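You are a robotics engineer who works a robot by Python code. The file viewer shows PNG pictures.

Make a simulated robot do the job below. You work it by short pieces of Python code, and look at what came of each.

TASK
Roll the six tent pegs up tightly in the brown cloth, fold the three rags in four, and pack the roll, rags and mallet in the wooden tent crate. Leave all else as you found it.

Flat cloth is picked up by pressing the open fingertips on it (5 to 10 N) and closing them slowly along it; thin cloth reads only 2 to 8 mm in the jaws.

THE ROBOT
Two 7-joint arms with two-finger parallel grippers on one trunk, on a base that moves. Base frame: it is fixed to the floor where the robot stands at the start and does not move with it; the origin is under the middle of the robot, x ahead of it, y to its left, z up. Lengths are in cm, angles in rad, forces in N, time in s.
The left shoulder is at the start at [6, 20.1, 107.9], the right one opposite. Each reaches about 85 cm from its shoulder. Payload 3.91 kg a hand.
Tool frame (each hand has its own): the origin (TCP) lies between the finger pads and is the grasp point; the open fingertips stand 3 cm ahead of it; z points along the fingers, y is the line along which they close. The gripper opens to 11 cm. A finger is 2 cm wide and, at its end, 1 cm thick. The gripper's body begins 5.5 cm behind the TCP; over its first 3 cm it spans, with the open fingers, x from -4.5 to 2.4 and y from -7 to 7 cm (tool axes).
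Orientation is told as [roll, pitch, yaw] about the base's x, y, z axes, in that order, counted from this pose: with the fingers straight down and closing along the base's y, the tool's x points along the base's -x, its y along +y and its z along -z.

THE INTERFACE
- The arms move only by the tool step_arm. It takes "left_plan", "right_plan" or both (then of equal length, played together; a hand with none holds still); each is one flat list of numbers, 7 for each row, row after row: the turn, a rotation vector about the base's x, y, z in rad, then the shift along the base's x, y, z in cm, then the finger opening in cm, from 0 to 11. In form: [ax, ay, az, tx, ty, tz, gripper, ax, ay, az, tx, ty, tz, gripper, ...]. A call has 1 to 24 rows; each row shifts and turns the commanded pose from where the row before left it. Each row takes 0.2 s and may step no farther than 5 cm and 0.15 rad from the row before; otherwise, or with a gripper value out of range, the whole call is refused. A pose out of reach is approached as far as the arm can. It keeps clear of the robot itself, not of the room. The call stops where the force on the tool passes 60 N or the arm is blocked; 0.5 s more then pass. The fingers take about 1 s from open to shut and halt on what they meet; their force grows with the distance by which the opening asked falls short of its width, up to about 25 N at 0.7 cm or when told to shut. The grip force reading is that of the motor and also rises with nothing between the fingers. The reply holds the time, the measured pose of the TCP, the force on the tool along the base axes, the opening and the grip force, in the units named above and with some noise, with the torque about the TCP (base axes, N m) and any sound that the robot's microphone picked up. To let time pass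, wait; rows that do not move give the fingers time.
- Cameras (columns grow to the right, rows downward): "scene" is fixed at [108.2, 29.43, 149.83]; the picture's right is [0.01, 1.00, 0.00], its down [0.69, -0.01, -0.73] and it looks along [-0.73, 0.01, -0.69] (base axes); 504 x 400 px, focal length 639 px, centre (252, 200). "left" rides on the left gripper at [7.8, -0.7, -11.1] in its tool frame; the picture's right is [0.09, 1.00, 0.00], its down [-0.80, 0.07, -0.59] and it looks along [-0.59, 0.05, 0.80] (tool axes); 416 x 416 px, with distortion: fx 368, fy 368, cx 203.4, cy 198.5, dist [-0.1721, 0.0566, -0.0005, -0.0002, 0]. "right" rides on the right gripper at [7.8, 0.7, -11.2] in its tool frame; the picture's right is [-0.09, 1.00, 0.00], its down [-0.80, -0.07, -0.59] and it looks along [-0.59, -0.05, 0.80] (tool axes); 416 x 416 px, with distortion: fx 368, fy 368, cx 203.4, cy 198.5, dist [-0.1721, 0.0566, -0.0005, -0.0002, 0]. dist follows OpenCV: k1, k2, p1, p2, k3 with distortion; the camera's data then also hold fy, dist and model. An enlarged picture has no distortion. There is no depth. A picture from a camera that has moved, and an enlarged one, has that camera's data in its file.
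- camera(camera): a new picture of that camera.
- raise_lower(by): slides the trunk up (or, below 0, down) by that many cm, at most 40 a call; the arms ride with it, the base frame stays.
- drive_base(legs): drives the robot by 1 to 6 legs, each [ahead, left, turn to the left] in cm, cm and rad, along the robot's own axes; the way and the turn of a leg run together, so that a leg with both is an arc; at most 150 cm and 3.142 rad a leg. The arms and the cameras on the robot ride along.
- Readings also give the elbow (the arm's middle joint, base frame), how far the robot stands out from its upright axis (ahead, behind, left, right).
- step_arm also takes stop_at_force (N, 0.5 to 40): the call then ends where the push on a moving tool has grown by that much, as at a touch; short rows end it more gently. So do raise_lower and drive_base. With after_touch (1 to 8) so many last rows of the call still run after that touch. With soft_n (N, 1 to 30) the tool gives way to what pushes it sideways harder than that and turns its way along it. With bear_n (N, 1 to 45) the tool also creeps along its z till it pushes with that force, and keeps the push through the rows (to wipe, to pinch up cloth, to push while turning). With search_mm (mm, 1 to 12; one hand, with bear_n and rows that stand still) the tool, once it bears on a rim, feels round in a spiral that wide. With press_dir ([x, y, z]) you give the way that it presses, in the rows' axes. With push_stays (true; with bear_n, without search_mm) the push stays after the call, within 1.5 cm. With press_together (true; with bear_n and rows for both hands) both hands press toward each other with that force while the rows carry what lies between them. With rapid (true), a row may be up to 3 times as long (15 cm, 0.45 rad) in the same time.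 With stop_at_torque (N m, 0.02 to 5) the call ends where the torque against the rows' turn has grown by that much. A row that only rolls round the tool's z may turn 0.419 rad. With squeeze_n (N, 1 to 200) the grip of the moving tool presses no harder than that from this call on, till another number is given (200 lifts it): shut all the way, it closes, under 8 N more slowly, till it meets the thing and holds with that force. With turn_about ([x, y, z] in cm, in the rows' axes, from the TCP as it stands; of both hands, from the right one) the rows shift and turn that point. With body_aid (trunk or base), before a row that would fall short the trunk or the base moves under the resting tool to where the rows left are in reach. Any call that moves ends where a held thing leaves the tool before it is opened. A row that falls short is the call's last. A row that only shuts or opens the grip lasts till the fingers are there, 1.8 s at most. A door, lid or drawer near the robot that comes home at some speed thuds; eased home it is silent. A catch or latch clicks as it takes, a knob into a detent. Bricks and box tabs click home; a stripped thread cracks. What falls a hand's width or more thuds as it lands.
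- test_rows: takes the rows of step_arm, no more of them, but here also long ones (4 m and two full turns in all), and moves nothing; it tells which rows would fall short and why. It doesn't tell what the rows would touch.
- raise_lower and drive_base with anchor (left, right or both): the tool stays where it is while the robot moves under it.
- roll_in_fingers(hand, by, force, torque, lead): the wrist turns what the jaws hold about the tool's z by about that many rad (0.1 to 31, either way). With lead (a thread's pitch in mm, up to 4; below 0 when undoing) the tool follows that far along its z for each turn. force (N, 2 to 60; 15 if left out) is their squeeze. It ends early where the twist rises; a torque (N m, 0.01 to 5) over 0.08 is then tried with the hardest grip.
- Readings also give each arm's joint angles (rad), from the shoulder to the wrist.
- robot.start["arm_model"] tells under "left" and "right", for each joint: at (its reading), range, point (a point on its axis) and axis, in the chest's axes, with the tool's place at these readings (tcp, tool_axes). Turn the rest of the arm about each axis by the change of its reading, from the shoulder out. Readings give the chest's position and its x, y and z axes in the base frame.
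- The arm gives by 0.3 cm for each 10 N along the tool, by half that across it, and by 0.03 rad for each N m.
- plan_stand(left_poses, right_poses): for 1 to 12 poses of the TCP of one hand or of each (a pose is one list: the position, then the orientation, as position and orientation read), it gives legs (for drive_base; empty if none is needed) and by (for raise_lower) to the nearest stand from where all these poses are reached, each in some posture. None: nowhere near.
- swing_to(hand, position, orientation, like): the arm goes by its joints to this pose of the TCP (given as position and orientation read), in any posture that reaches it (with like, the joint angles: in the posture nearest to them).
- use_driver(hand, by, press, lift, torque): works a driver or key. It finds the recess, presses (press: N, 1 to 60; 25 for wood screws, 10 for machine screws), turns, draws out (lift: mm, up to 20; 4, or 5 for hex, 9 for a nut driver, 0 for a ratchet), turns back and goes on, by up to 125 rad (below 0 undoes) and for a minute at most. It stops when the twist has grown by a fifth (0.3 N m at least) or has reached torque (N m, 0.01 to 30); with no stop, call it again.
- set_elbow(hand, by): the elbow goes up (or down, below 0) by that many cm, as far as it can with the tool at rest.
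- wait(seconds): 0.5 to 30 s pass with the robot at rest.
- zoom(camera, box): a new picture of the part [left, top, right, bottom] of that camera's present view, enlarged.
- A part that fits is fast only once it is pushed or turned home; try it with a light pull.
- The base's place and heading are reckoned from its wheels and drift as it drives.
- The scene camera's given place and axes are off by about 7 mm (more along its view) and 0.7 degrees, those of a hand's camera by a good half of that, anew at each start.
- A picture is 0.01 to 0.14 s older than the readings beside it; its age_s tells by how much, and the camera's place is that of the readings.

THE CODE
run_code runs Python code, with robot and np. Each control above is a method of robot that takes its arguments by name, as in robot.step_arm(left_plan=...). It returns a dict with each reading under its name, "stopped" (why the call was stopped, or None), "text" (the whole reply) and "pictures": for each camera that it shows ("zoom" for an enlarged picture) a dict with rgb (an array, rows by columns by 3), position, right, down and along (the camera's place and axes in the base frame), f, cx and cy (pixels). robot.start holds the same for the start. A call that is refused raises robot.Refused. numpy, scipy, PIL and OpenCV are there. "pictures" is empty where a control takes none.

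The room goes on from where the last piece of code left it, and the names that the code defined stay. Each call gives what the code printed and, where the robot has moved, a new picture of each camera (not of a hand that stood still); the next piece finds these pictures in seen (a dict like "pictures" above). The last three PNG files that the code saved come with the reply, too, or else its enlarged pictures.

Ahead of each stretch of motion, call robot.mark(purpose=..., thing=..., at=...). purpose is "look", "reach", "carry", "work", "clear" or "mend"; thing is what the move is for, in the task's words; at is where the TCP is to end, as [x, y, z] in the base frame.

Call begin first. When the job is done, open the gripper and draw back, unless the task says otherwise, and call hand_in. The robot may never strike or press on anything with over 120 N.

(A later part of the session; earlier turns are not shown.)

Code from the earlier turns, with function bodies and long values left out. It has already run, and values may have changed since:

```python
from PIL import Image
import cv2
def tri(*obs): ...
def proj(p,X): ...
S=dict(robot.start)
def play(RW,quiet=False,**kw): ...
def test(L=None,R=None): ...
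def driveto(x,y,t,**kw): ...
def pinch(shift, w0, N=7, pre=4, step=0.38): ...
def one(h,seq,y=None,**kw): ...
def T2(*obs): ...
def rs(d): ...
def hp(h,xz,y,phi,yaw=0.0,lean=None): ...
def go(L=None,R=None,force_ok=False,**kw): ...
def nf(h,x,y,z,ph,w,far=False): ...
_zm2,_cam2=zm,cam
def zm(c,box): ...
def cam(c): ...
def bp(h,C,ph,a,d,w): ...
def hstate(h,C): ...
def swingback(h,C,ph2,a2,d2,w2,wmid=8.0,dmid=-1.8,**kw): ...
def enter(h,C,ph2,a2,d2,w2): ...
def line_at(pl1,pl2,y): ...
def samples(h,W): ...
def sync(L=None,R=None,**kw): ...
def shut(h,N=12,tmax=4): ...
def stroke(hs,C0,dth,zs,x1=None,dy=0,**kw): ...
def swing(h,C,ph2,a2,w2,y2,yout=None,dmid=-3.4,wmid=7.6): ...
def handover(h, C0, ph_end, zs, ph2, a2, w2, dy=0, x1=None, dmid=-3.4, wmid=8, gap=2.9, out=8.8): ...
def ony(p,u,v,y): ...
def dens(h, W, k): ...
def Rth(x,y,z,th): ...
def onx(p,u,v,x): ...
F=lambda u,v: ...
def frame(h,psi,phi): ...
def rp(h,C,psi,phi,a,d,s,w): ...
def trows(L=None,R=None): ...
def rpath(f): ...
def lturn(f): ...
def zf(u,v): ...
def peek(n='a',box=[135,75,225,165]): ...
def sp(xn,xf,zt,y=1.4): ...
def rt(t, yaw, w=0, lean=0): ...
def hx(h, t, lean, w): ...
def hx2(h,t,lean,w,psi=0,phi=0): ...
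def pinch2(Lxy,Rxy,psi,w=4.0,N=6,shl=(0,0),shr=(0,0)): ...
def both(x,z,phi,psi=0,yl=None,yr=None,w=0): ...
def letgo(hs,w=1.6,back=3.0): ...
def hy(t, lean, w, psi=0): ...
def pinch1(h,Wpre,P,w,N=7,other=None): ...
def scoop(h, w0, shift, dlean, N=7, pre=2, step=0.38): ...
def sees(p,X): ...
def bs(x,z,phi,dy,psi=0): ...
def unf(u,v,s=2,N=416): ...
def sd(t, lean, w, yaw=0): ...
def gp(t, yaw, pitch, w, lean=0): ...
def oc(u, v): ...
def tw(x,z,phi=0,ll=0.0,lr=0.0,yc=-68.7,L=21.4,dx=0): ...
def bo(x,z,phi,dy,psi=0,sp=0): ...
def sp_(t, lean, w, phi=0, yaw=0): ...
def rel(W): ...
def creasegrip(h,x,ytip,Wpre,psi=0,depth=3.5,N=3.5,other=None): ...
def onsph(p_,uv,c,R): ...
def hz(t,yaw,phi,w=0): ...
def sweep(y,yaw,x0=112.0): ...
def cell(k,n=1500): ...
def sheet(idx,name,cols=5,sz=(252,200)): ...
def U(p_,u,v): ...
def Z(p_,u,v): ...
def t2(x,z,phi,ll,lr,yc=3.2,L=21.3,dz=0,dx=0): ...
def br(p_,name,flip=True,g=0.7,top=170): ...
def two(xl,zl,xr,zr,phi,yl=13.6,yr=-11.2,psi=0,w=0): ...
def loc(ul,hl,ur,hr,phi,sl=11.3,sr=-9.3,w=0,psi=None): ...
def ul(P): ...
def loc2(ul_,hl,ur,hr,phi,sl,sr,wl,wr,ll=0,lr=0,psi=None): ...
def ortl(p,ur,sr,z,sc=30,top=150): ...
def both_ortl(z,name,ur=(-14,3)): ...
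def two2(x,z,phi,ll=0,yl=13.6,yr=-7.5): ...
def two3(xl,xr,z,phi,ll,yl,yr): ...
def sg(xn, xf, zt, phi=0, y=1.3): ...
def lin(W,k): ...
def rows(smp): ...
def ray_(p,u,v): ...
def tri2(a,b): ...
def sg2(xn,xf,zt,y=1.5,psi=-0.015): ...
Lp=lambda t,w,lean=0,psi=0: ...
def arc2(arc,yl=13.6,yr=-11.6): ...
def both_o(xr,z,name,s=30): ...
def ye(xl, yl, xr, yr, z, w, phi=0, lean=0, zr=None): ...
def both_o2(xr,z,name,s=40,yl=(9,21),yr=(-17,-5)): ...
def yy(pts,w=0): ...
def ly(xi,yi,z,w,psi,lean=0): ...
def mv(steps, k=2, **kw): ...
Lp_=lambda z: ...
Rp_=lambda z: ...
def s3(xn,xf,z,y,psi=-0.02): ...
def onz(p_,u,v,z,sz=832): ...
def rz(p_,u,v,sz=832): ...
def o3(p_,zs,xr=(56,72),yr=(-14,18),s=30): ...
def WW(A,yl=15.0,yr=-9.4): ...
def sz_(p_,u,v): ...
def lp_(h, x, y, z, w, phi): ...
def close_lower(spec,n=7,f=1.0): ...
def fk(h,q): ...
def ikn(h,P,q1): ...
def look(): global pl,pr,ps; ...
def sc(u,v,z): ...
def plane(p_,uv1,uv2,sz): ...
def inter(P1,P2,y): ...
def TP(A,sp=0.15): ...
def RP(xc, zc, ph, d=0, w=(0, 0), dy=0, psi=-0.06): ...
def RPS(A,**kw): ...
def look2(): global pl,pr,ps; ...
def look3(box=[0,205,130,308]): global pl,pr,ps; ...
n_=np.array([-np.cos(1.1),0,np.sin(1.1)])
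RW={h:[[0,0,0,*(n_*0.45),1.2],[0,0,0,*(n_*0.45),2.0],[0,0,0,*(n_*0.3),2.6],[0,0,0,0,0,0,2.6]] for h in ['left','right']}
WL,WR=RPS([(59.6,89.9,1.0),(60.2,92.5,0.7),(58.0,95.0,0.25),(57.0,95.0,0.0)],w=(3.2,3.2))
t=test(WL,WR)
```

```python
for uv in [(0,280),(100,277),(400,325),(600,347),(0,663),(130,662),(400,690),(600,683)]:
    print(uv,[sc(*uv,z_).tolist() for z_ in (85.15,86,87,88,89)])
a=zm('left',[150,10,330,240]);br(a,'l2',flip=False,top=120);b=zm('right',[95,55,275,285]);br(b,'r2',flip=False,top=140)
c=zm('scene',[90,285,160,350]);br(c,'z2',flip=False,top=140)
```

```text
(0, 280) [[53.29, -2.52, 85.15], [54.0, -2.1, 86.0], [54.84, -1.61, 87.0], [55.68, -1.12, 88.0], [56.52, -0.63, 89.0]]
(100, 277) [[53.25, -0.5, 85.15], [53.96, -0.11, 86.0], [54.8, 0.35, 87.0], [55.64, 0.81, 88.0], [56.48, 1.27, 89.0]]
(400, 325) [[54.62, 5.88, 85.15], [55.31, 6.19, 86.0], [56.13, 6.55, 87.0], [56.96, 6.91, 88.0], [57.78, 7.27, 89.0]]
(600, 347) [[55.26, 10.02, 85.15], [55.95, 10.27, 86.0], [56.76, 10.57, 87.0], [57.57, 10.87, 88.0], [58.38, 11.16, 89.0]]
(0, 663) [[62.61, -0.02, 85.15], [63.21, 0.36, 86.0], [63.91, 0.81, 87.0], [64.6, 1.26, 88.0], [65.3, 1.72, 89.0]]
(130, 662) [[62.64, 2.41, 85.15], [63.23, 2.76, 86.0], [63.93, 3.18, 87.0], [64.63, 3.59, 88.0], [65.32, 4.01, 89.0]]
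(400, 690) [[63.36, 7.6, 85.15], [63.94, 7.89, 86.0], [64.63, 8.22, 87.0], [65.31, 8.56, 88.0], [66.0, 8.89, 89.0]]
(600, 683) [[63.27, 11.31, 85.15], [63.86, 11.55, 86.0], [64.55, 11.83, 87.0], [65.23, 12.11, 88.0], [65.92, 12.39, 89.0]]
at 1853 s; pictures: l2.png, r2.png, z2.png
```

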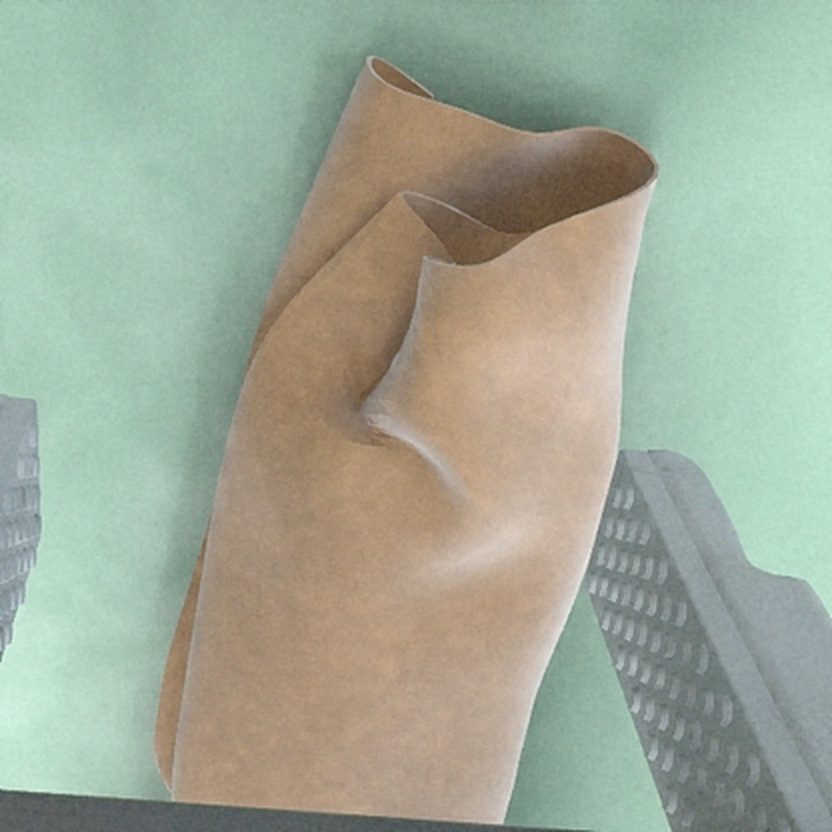

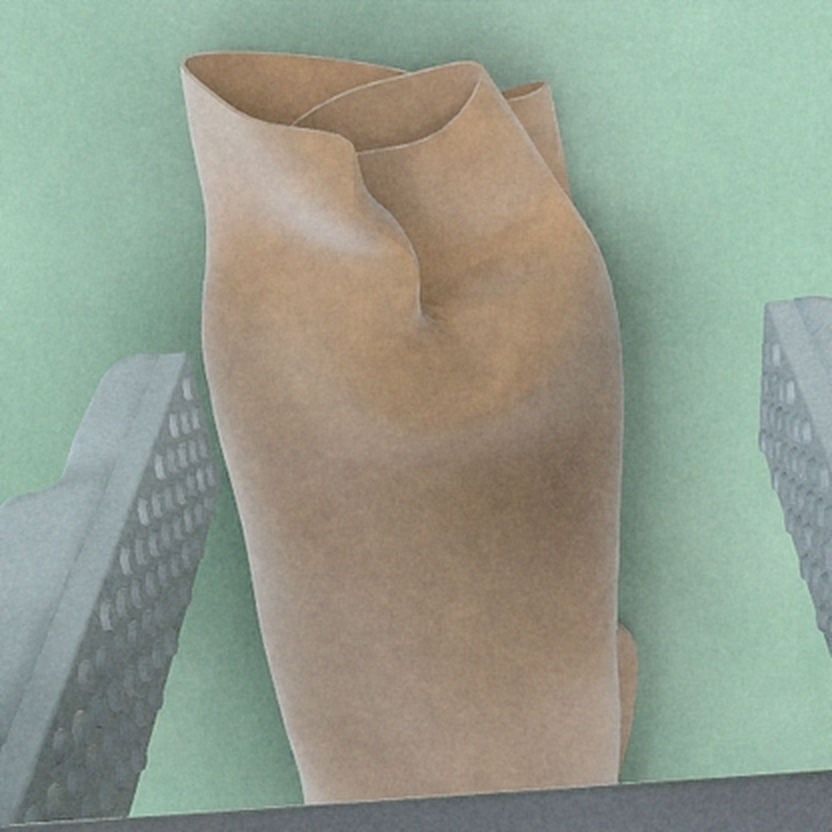

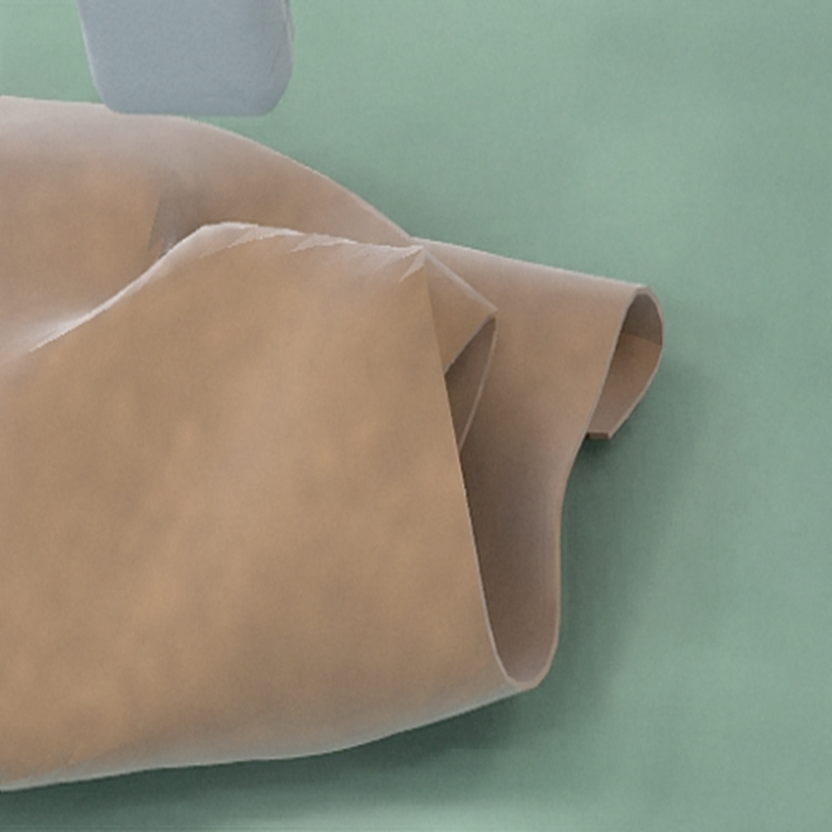

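```python
def avg(c,box,n=5):
    P=[_zm2(c,box) for _ in range(n)];p_=dict(P[0]);p_['rgb']=np.mean([q['rgb'].astype('f4') for q in P],0);return p_
from scipy import ndimage as ndi
def og(p_,xr,yr,z,s=12):
    xs=np.arange(xr[1],xr[0],-1/s);ys=np.arange(yr[1],yr[0],-1/s)
    X,Y=np.meshgrid(xs,ys,indexing='ij')
    uv,d=proj(p_,np.stack([X.ravel(),Y.ravel(),np.full(X.size,z)],1))
    g=p_['rgb'].astype('f4');g=np.log(g[...,0]+3)
    im=cv2.remap(ndi.gaussian_filter(g,1.5),uv[:,0].reshape(X.shape).astype('f4'),uv[:,1].reshape(X.shape).astype('f4'),cv2.INTER_LINEAR,borderMode=cv2.BORDER_REPLICATE)
    return ndi.gaussian_filter(im,1.0)-ndi.gaussian_filter(im,4.0)
A_=avg('scene',[0,270,110,357]);B_=avg('left',[160,80,320,240]);C_=avg('right',[110,120,270,280])
Image.fromarray(np.clip(128+2500*np.vstack([og(p_,(53,65),(-8,14),87.3,s=24) for p_ in (A_,B_,C_)]),0,255).astype('u1')).save('t.png')
def hz(P1,P2,x,y,dx=1.0,dy=2.0):
    best=(-1,)
    for z_ in np.arange(86,89.6,0.1):
        a_=og(P1,(x-dx,x+dx),(y-dy,y+dy),z_)
        b_=og(P2,(x-dx-0.5,x+dx+0.5),(y-dy-0.6,y+dy+0.6),z_)
        m=cv2.matchTemplate(b_,a_,cv2.TM_CCOEFF_NORMED);i,j=np.unravel_index(m.argmax(),m.shape)
        if m.max()>best[0]: best=(round(float(m.max()),2),round(z_,1),round((i-6)/12,2),round((j-7)/12,2))
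    return best
for y in (4,7):
    print(y,[hz(A_,B_,x,y) for x in (56.8,58,59.2,60.4,61.4)])
print('pleat',tri(rz(a,368,415),rz(c,165,245)),tri(rz(a,425,258),rz(c,422,247)),tri(rz(a,404,192),rz(c,496,312)),tri(rz(a,370,56),rz(c,645,287)),tri(rz(a,656,175),rz(c,530,686)))
```

```text
4 [(0.28, np.float64(86.0), np.float64(0.25), np.float64(0.67)), (0.24, np.float64(86.8), np.float64(-0.5), np.float64(-0.25)), (0.28, np.float64(88.1), np.float64(-0.17), np.float64(-0.58)), (0.28, np.float64(86.3), np.float64(-0.5), np.float64(0.58)), (0.29, np.float64(88.5), np.float64(-0.17), np.float64(0.25))]
7 [(0.79, np.float64(86.8), np.float64(0.42), np.float64(-0.58)), (0.61, np.float64(87.2), np.float64(-0.5), np.float64(0.5)), (0.81, np.float64(87.1), np.float64(-0.42), np.float64(0.5)), (0.61, np.float64(87.7), np.float64(0.17), np.float64(0.25)), (0.46, np.float64(87.7), np.float64(0.5), np.float64(0.17))]
pleat (array([58.755, 11.621, 86.485]), [0.13, 0.13]) (array([59.427, 14.859, 87.249]), [0.22, 0.22]) (array([59.139, 15.476, 85.548]), [0.25, 0.25]) (array([58.415, 17.33 , 84.985]), [0.1, 0.1]) (array([63.735, 15.952, 84.4  ]), [0.57, 0.57])
at 1853 s; pictures: t.png
```

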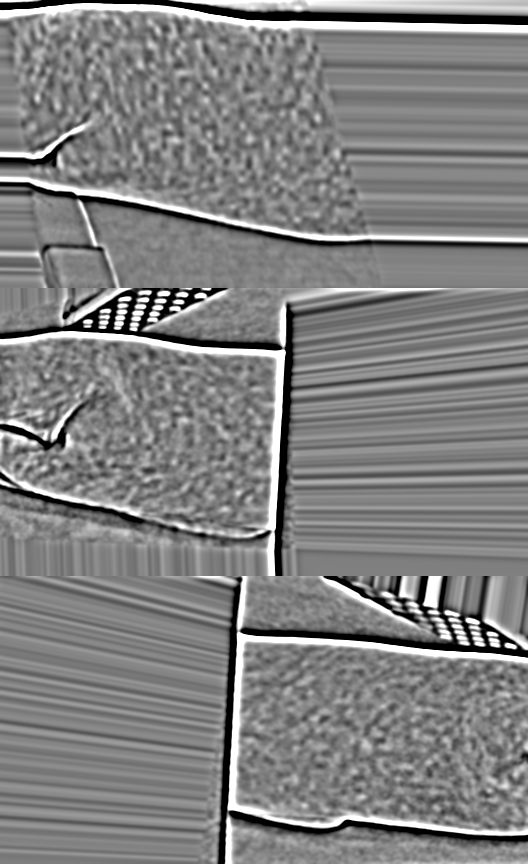

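```python
def og2(p_,xr,yr,z,s=12,s1=1.0,s2=4.0):
    xs=np.arange(xr[1],xr[0],-1/s);ys=np.arange(yr[1],yr[0],-1/s)
    X,Y=np.meshgrid(xs,ys,indexing='ij')
    uv,d=proj(p_,np.stack([X.ravel(),Y.ravel(),np.full(X.size,z)],1))
    g=p_['rgb'].astype('f4');g=np.log(g.sum(2)+9)
    im=cv2.remap(ndi.gaussian_filter(g,1.5),uv[:,0].reshape(X.shape).astype('f4'),uv[:,1].reshape(X.shape).astype('f4'),cv2.INTER_LINEAR,borderMode=cv2.BORDER_REPLICATE)
    return ndi.gaussian_filter(im,s1)-ndi.gaussian_filter(im,s2)
# offset from the strip's left corner, which lies on the table
print('corner',onz(c,608,436,85.25,832),onz(a,432,95,85.25,832))
print('fold',onz(c,645,287,86.0,832),onz(a,370,56,86.0,832))
def scan(P1,P2,x,y,ox,oy,dx=0.8,dy=1.5):
    out=[]
    for z_ in np.arange(86,89.3,0.1):
        a_=og2(P1,(x-dx-1+ox,x+dx+1+ox),(y-dy-1+oy,y+dy+1+oy),z_)[12:-12,12:-12]
        b_=og2(P2,(x-dx-1,x+dx+1),(y-dy-1.25,y+dy+1.25),z_)[12:-12,12:-12]
        n0=min(a_.shape[0],b_.shape[0])
        out.append((round(float(cv2.matchTemplate(b_[:n0],a_[:n0],cv2.TM_CCOEFF_NORMED).max()),2),round(float(z_),1)))
    return max(out)
for y in (3.5,5,7):
    print(y,[scan(A_,B_,x,y,0.4,0.4) for x in (56.8,57.8,58.8,59.8,60.8,61.6)])
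```

```text
corner [60.87 17.25 85.25] [59.49 16.72 85.25]
fold [59.2  17.62 86.  ] [58.36 17.41 86.  ]
3.5 [(0.25, 88.2), (0.24, 88.1), (0.21, 86.7), (0.29, 86.1), (0.28, 88.4), (0.44, 87.4)]
5 [(0.16, 88.3), (0.56, 88.1), (0.73, 88.1), (0.64, 88.0), (0.61, 87.6), (0.26, 89.0)]
7 [(0.22, 88.2), (0.33, 86.8), (0.68, 88.1), (0.7, 88.1), (0.35, 87.8), (0.42, 88.1)]
at 1853 s; pictures: none, as the robot has not moved
```

```python
robot.mark(purpose='reach',thing='the roll, both ends',at=[60.0,13.5,88.3])
p2=-0.08
WL=[hx2('left',(60.0,13.5,89.5),0,8.4,p2,0),hx2('left',(60.0,13.5,86.0),0,8.4,p2,0)]
WR=[hx2('right',(58.1,-10.15,89.5),0,8.2,p2,0),hx2('right',(58.1,-10.15,86.0),0,8.2,p2,0)]
t=test(WL,WR)
if 'every row is in reach' in t['text']:
    go(WL,WR,v=1.4,w=0.08,quiet=True)
    go([hx2('left',(60.0,13.5,85.22),0,8.4,p2,0)],[hx2('right',(58.1,-10.15,85.2),0,8.2,p2,0)],v=0.3,stop_at_force=3)
    ws=np.linspace(8.2,3.8,11)[1:]
    play({h:[[0,0,0,0,0,0,w_] for w_ in ws] for h in ['left','right']},squeeze_n=10)
look3([0,260,170,395])
```

```text
every row is in reach
left p [60.05, 13.48, 88.2] o [-0.005, 0.002, -1.653] F [0.4, 1.0, 0.0] w 8.47 gf 0.1
right p [58.1, -10.17, 88.17] o [0.0, -0.002, 1.494] F [0.4, -0.1, -0.5] w 8.03 gf 0.1
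  > left joints allow a turn about the tool's z of: [2.618, -2.269]
  > right joints allow a turn about the tool's z of: [2.269, -4.363]
  > stops so far: 2, the hardest at 65 N
left p [60.03, 13.49, 88.25] o [-0.004, -0.005, -1.653] F [0.4, 0.8, 0.5] w 3.77 gf 0.6
right p [58.06, -10.22, 88.25] o [0.002, 0.0, 1.494] F [0.1, 0.0, -0.3] w 3.74 gf 0.0
  > left joints allow a turn about the tool's z of: [2.618, -2.269]
  > right joints allow a turn about the tool's z of: [2.269, -4.363]
  > stops so far: 2, the hardest at 65 N
[60.017 13.476 85.25 ] [ 58.054 -10.22   85.25 ]
at 1870 s; pictures: scene, right, left, l.png, r.png, z.png
```

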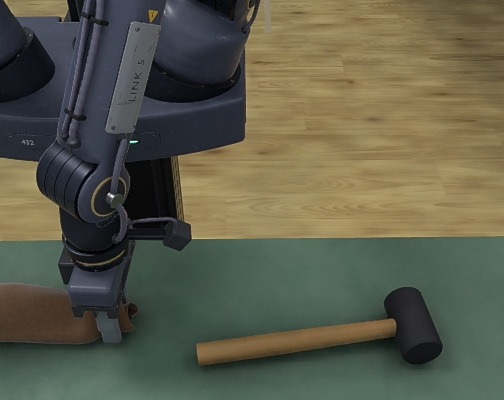

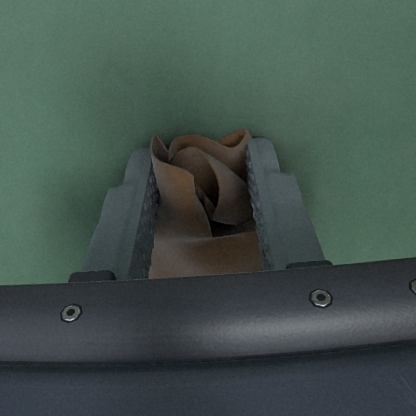

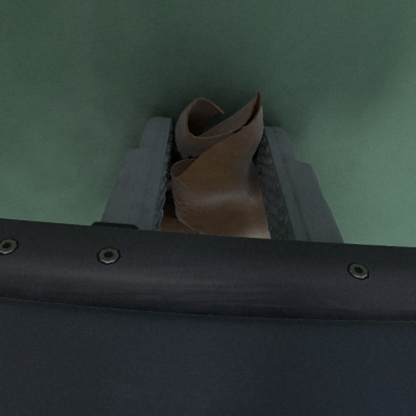

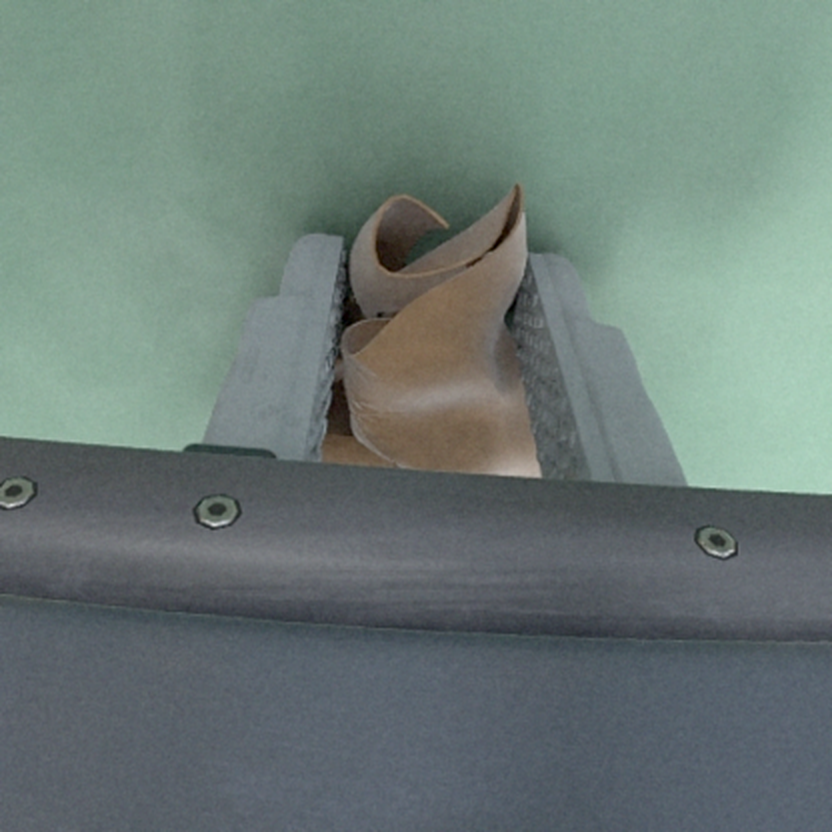

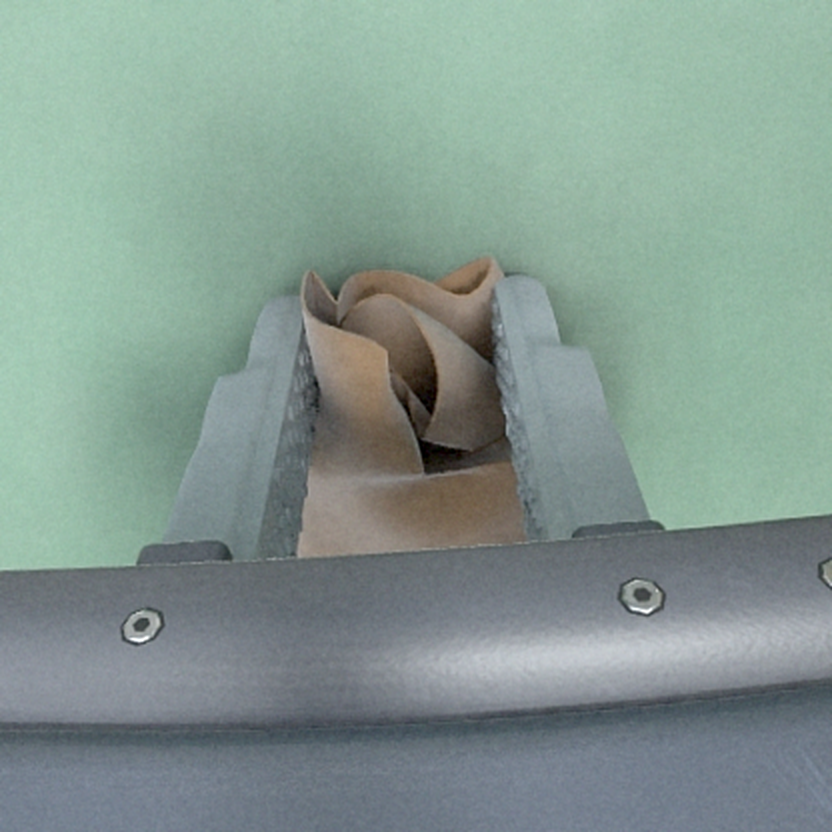

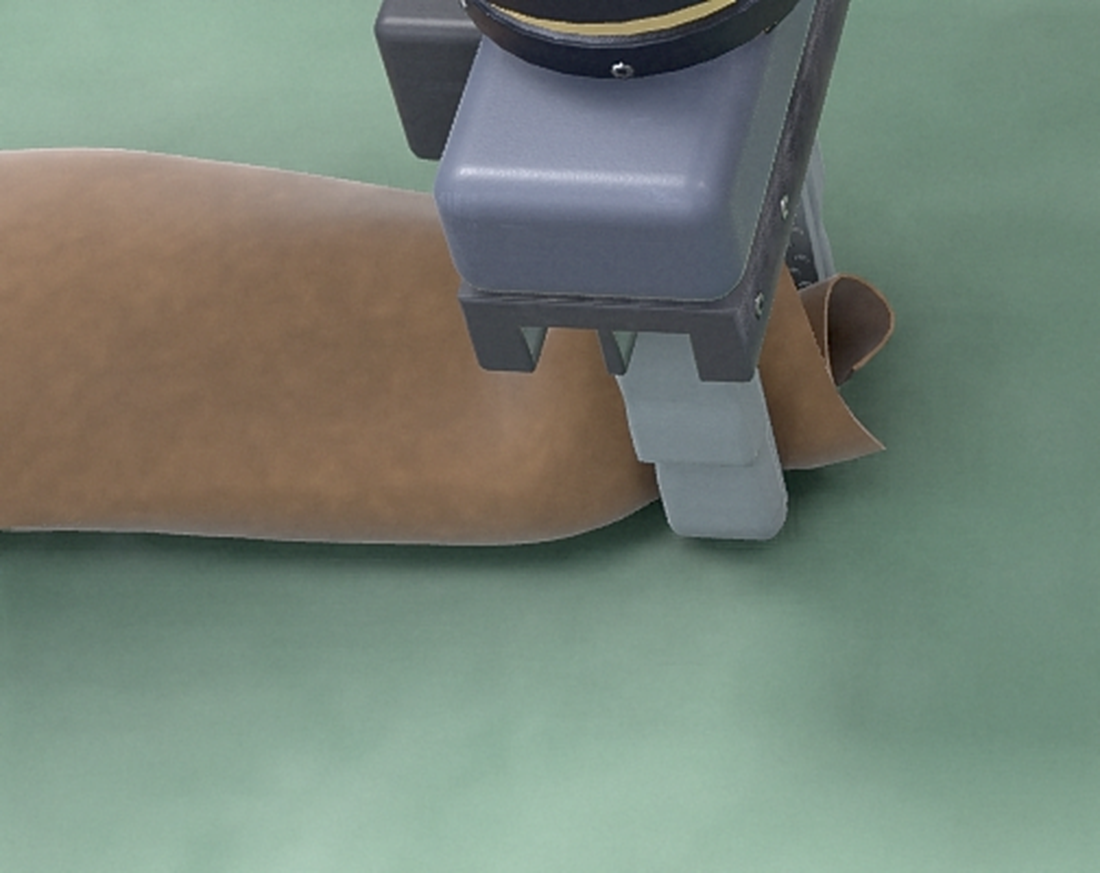

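```python
ws=[3.3,2.85,2.4,2.0,1.6,1.2,0,0]
RW={'left':[[0,0,0,0,-0.025,0.01,w_] for w_ in ws],'right':[[0,0,0,0,0.025,0.01,w_] for w_ in ws]}
play(RW,squeeze_n=200)
if min(S['left_grasp_force'],S['right_grasp_force'])<18: r=play({'left':[[0]*7],'right':[[0]*7]},squeeze_n=200)
look3([0,260,170,395])
```

```text
left p [60.06, 13.39, 88.3] o [-0.004, -0.009, -1.651] F [0.8, 0.7, 2.5] w 0.43 gf 24.9
right p [58.09, -10.04, 88.31] o [0.002, -0.002, 1.492] F [0.5, 0.0, -0.4] w 0.38 gf 7.0
  > left joints allow a turn about the tool's z of: [2.618, -2.269]
  > right joints allow a turn about the tool's z of: [2.269, -4.363]
  > stops so far: 2, the hardest at 65 N
left p [60.06, 13.39, 88.3] o [-0.004, -0.009, -1.651] F [0.7, 0.8, 2.6] w 0.43 gf 25.5
right p [58.09, -10.04, 88.31] o [0.002, -0.002, 1.492] F [0.5, -0.1, -0.2] w 0.38 gf 7.1
  > left joints allow a turn about the tool's z of: [2.618, -2.269]
  > right joints allow a turn about the tool's z of: [2.269, -4.363]
  > stops so far: 2, the hardest at 65 N
[60.046 13.364 85.3  ] [ 58.084 -10.034  85.31 ]
at 1880 s; pictures: scene, right, left, l.png, r.png, z.png
```

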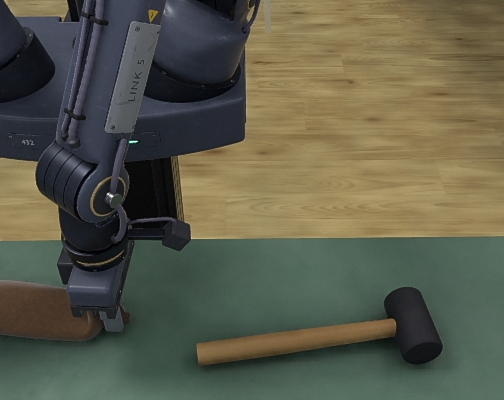

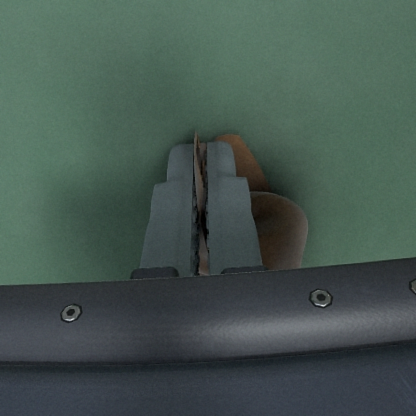

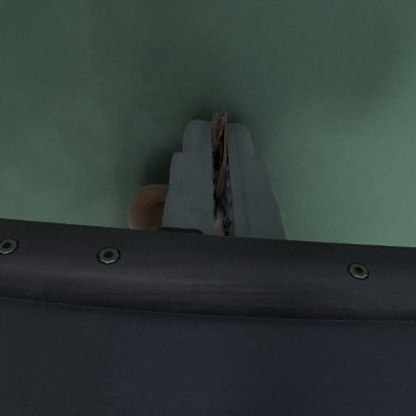

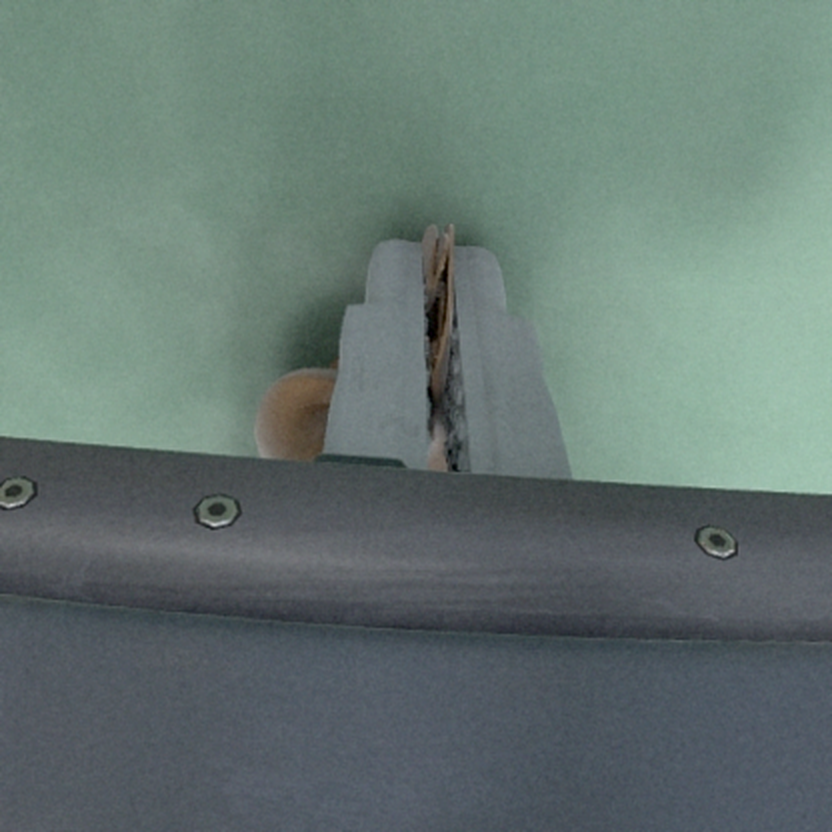

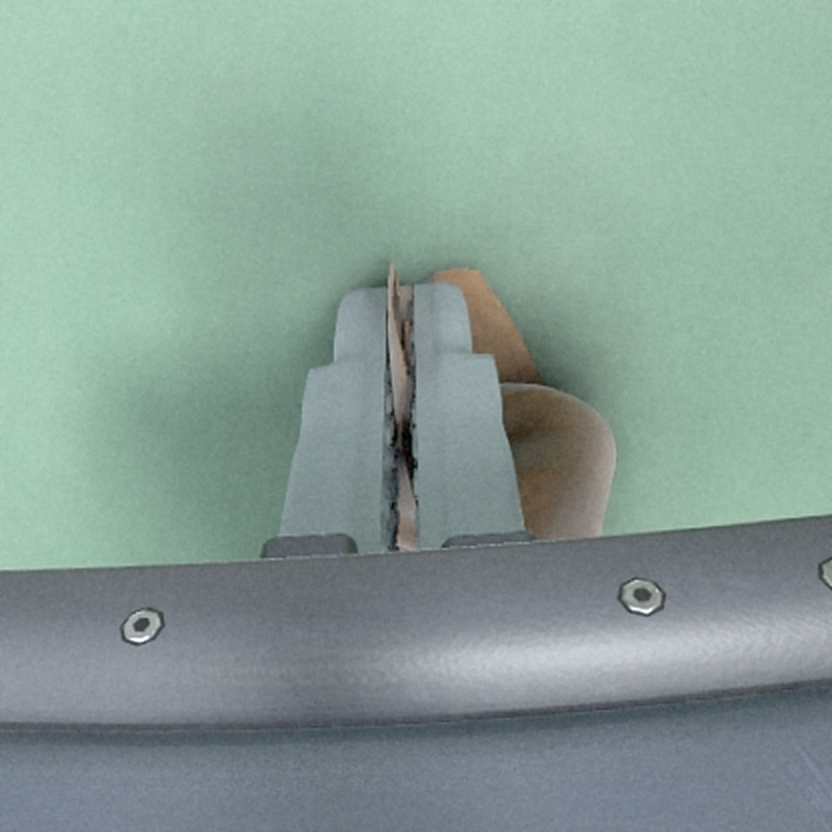

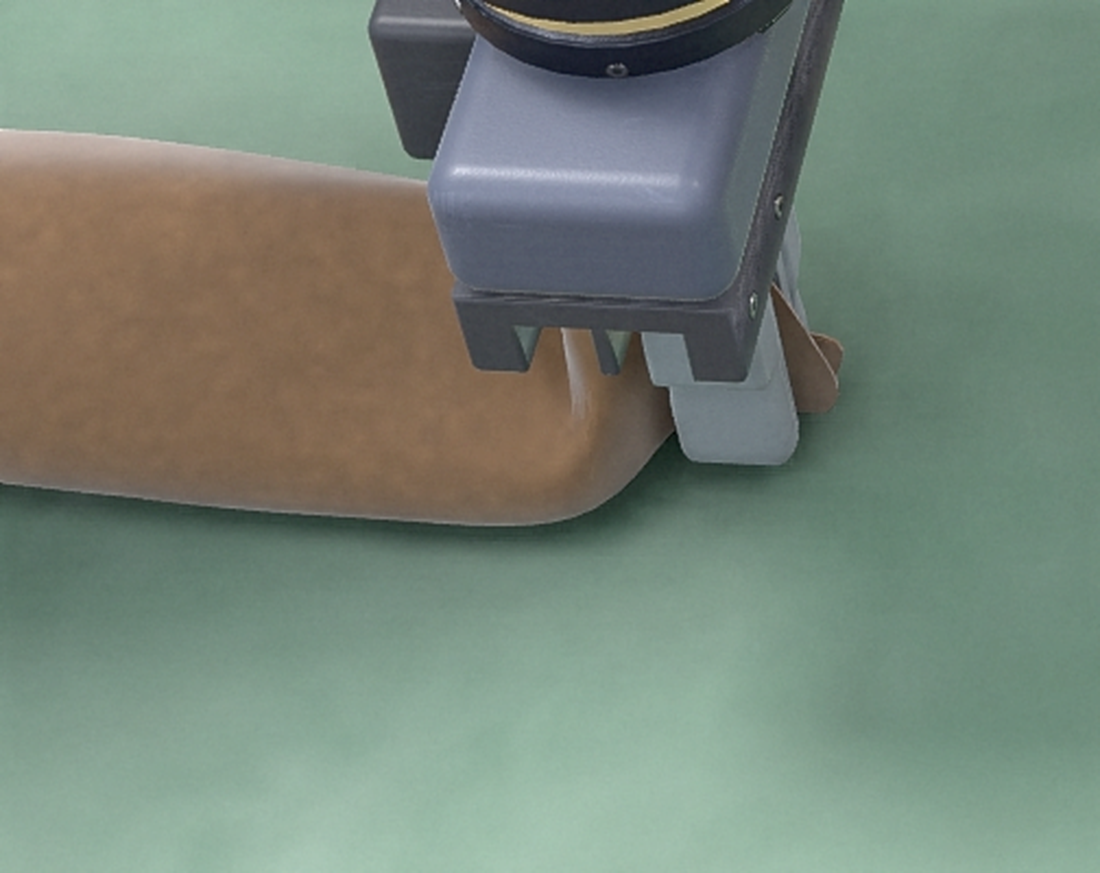

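```python
r=play({'right':[[0,0,0,0,0,0.02,0],[0]*7]},squeeze_n=24)
if S['right_grasp_force']>18:
    robot.mark(purpose='carry',thing='the roll',at=[60.0,13.4,90.3])
    mv([(0,1.0,0),(0,1.0,0)],k=2)
look3([0,250,170,385])
```

```text
right p [58.09, -10.04, 88.31] o [0.002, -0.002, 1.492] F [0.4, 0.2, -0.3] w 0.38 gf 7.1
  > right joints allow a turn about the tool's z of: [2.269, -4.363]
  > stops so far: 2, the hardest at 65 N
[60.046 13.364 85.3  ] [ 58.084 -10.034  85.31 ]
at 1884 s; pictures: scene, l.png, r.png, z.png
```

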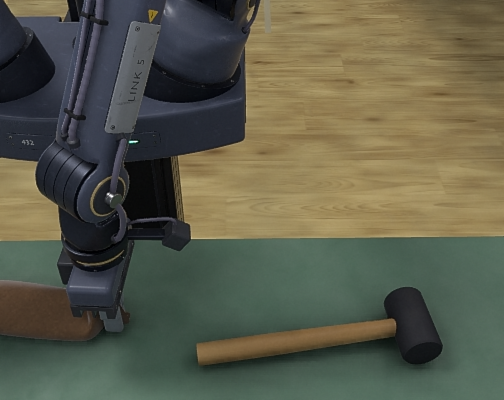

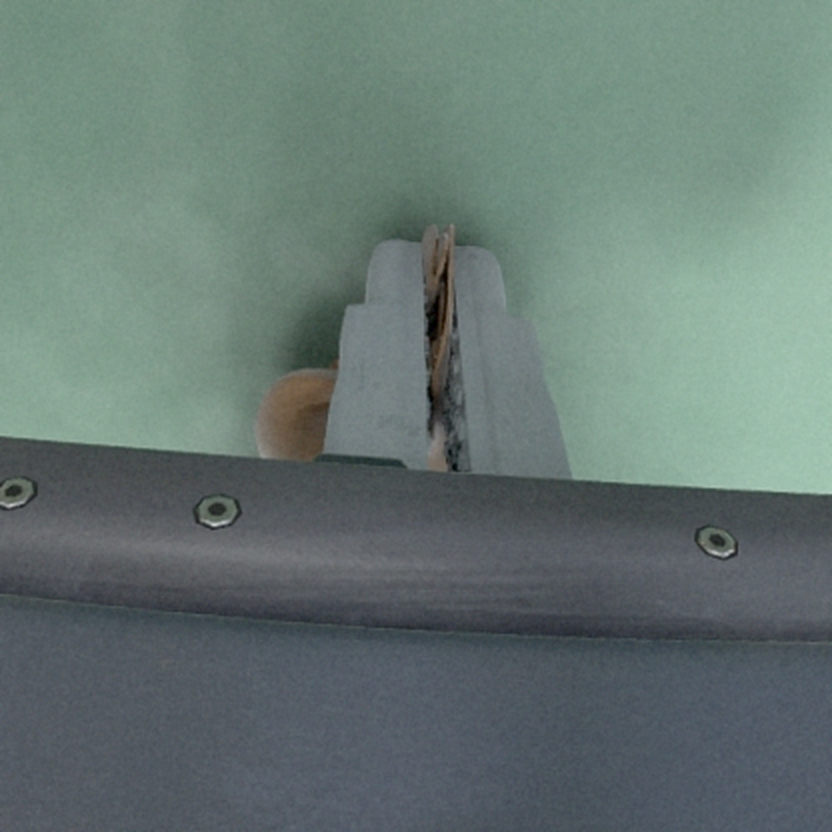

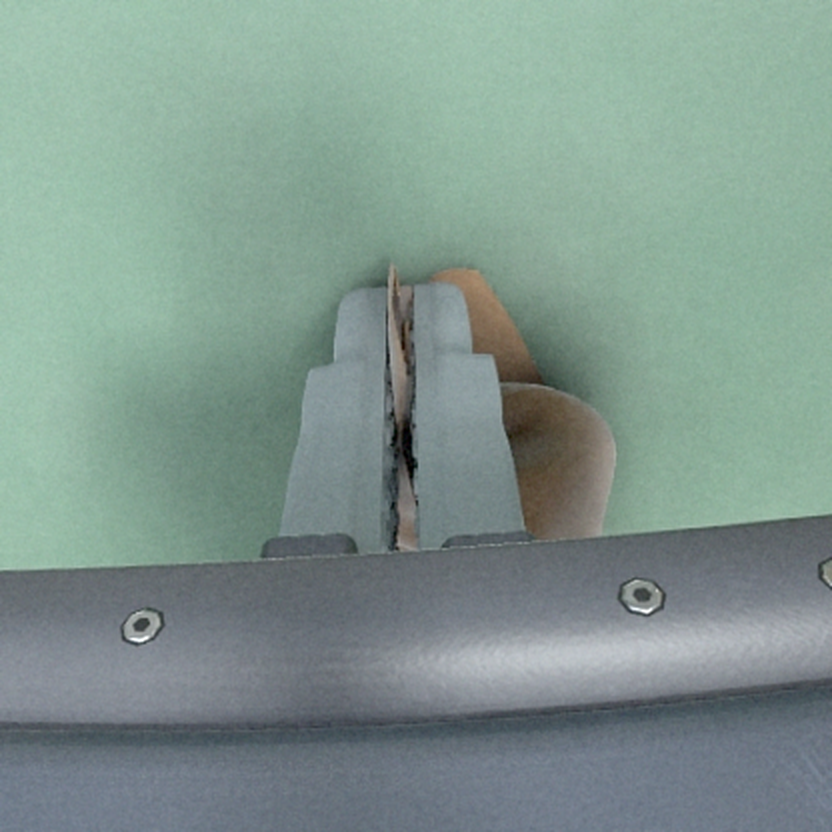

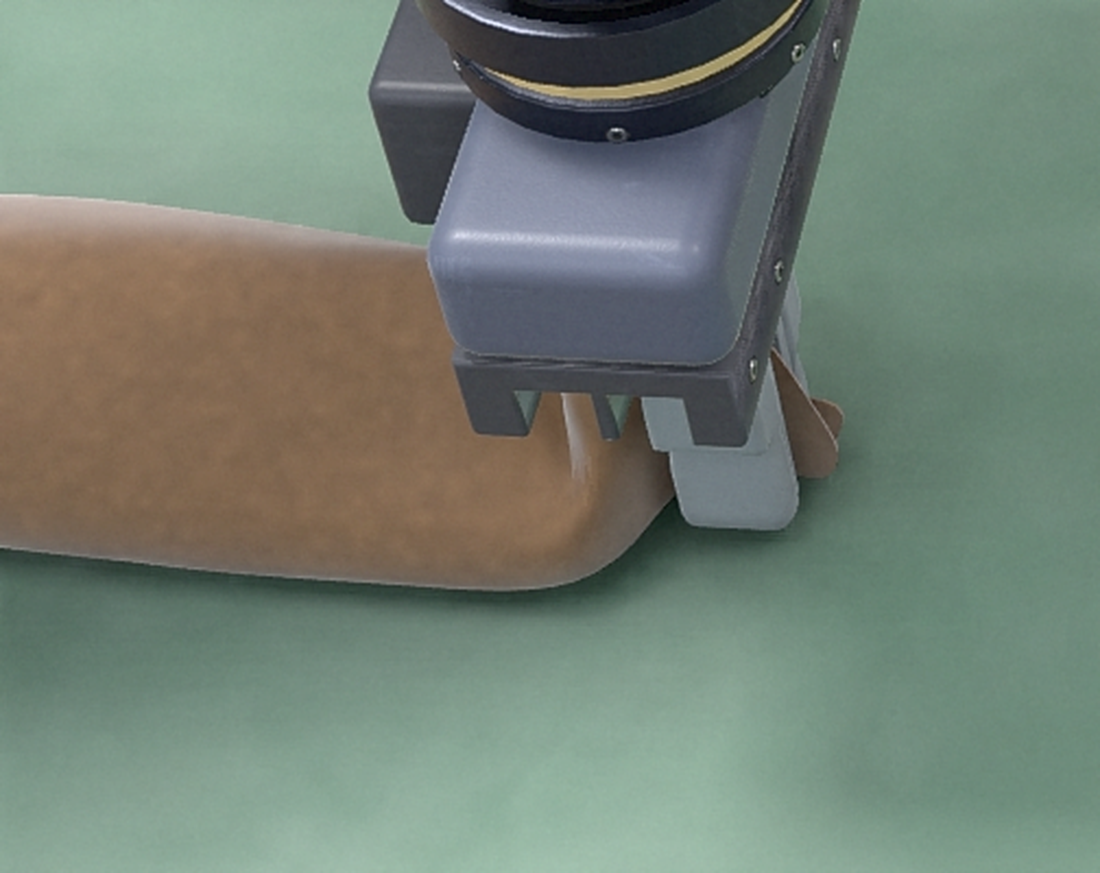

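```python
robot.mark(purpose='mend',thing='the roll, right end',at=[58.1,-10.0,88.3])
r=play({'right':[[0,0,0,0,0,0,1.3]]},squeeze_n=200,quiet=True);print(S['right_gripper_width'])
r=play({'right':[[0]*7,[0]*7]},squeeze_n=200)
if S['right_grasp_force']>18:
    robot.mark(purpose='carry',thing='the roll',at=[60.0,13.4,90.3])
    mv([(0,1.0,0),(0,1.0,0)],k=2)
look3([0,250,170,385])
```

```text
1.28
right p [58.05, -10.01, 88.32] o [-0.002, -0.002, 1.494] F [0.3, -0.1, 0.2] w 0.32 gf 24.6
  > right joints allow a turn about the tool's z of: [2.269, -4.363]
  > stops so far: 2, the hardest at 65 N
left p [59.97, 13.37, 90.29] o [-0.004, -0.005, -1.653] F [0.5, 1.3, -0.8] w 0.41 gf 25.5
right p [58.1, -10.01, 90.32] o [-0.002, 0.0, 1.494] F [0.2, -0.3, -1.5] w 0.32 gf 25.1
  > left joints allow a turn about the tool's z of: [2.618, -2.269]
  > right joints allow a turn about the tool's z of: [2.269, -4.363]
  > stops so far: 2, the hardest at 65 N
[59.957 13.356 87.29 ] [ 58.106 -10.01   87.32 ]
at 1888 s; pictures: scene, right, left, l.png, r.png, z.png
```

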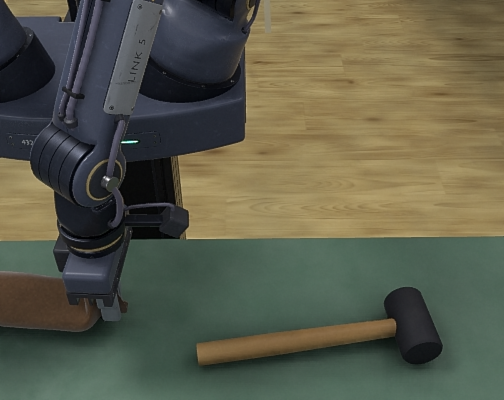

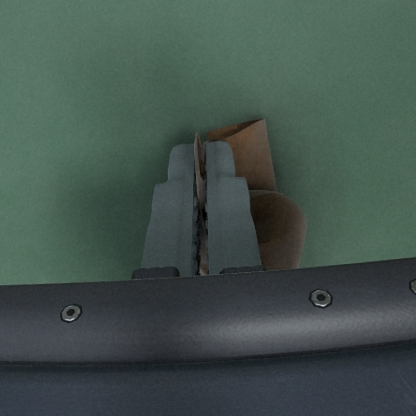

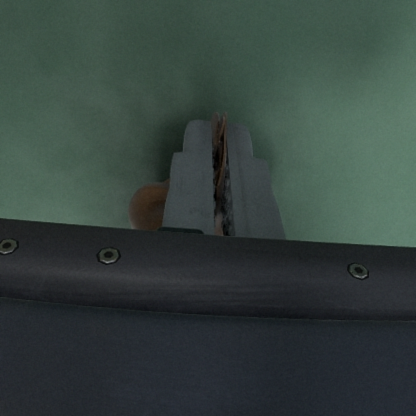

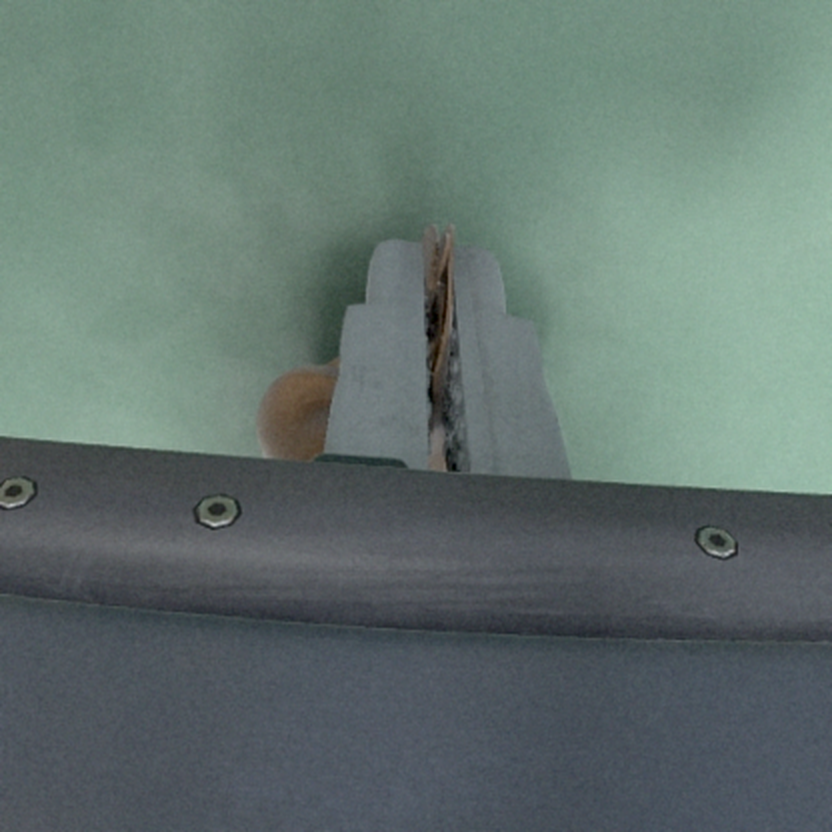

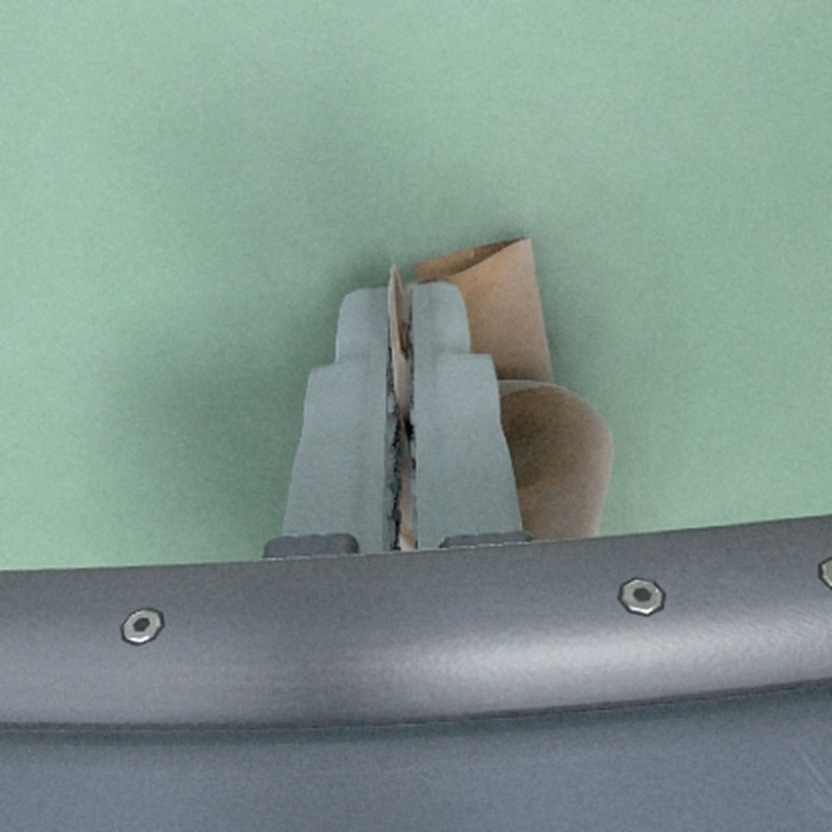

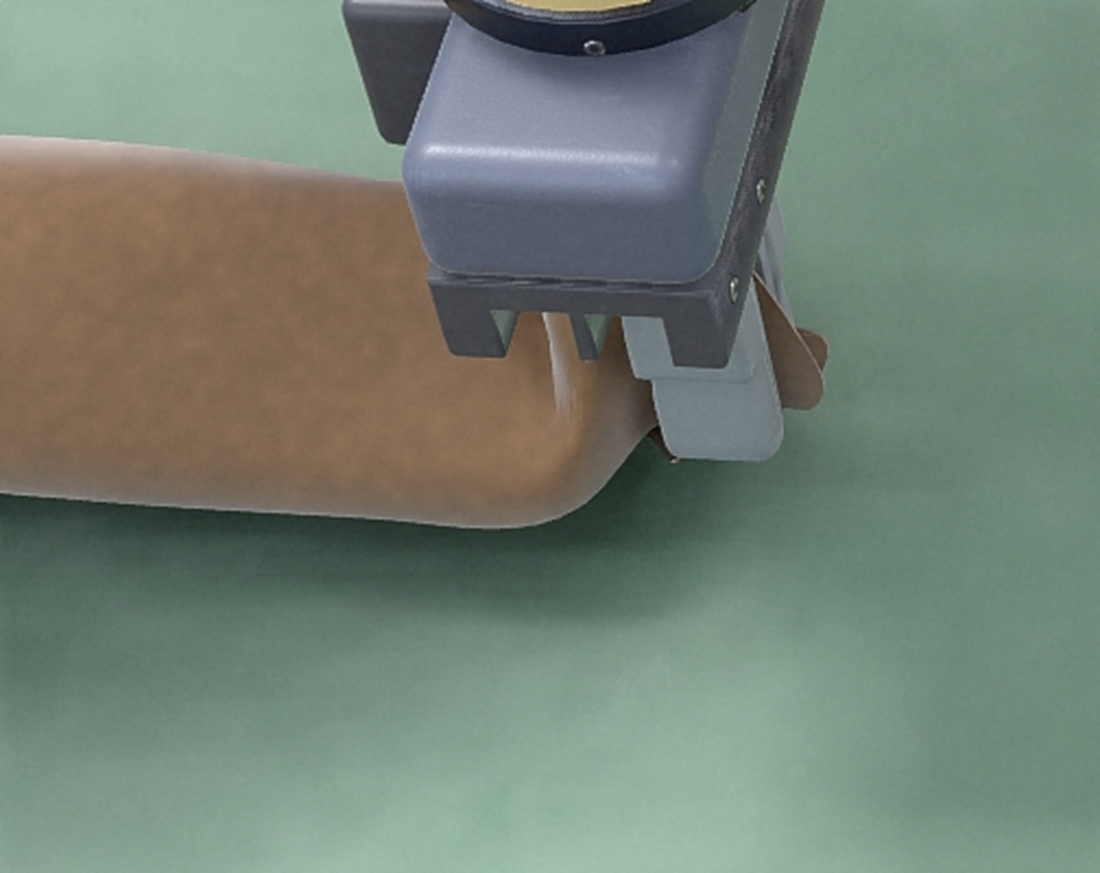

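```python
robot.mark(purpose='carry',thing='the roll',at=[71.7,13.2,93.8])
mv([(0,1.2,0),(0,1.2,0),(0,1.1,0)],k=1,quiet=True)
print(S['left_gripper_width'],S['right_gripper_width'],S['left_contact_force'],S['right_contact_force'])
if S['left_gripper_width']>0.2 and S['right_gripper_width']>0.2:
    driveto(28.7,6.66,-0.004)
look3([0,297,130,400])
```

```text
0.41 0.32 [0.6, 1.3, -0.9] [0.7, -0.2, -1.2]
left p [71.8, 13.22, 93.75] o [-0.003, -0.007, -1.649] F [0.4, 0.6, -0.6] w 0.41 gf 24.8
right p [69.86, -10.23, 93.79] o [-0.002, 0.0, 1.496] F [0.5, 0.0, -1.3] w 0.32 gf 25.4
  > stops so far: 2, the hardest at 65 N
[28.76, 6.53, -0.006]
[71.789 13.2   90.75 ] [ 69.866 -10.23   90.79 ]
at 1891 s; pictures: scene, right, left, l.png, r.png, z.png
```

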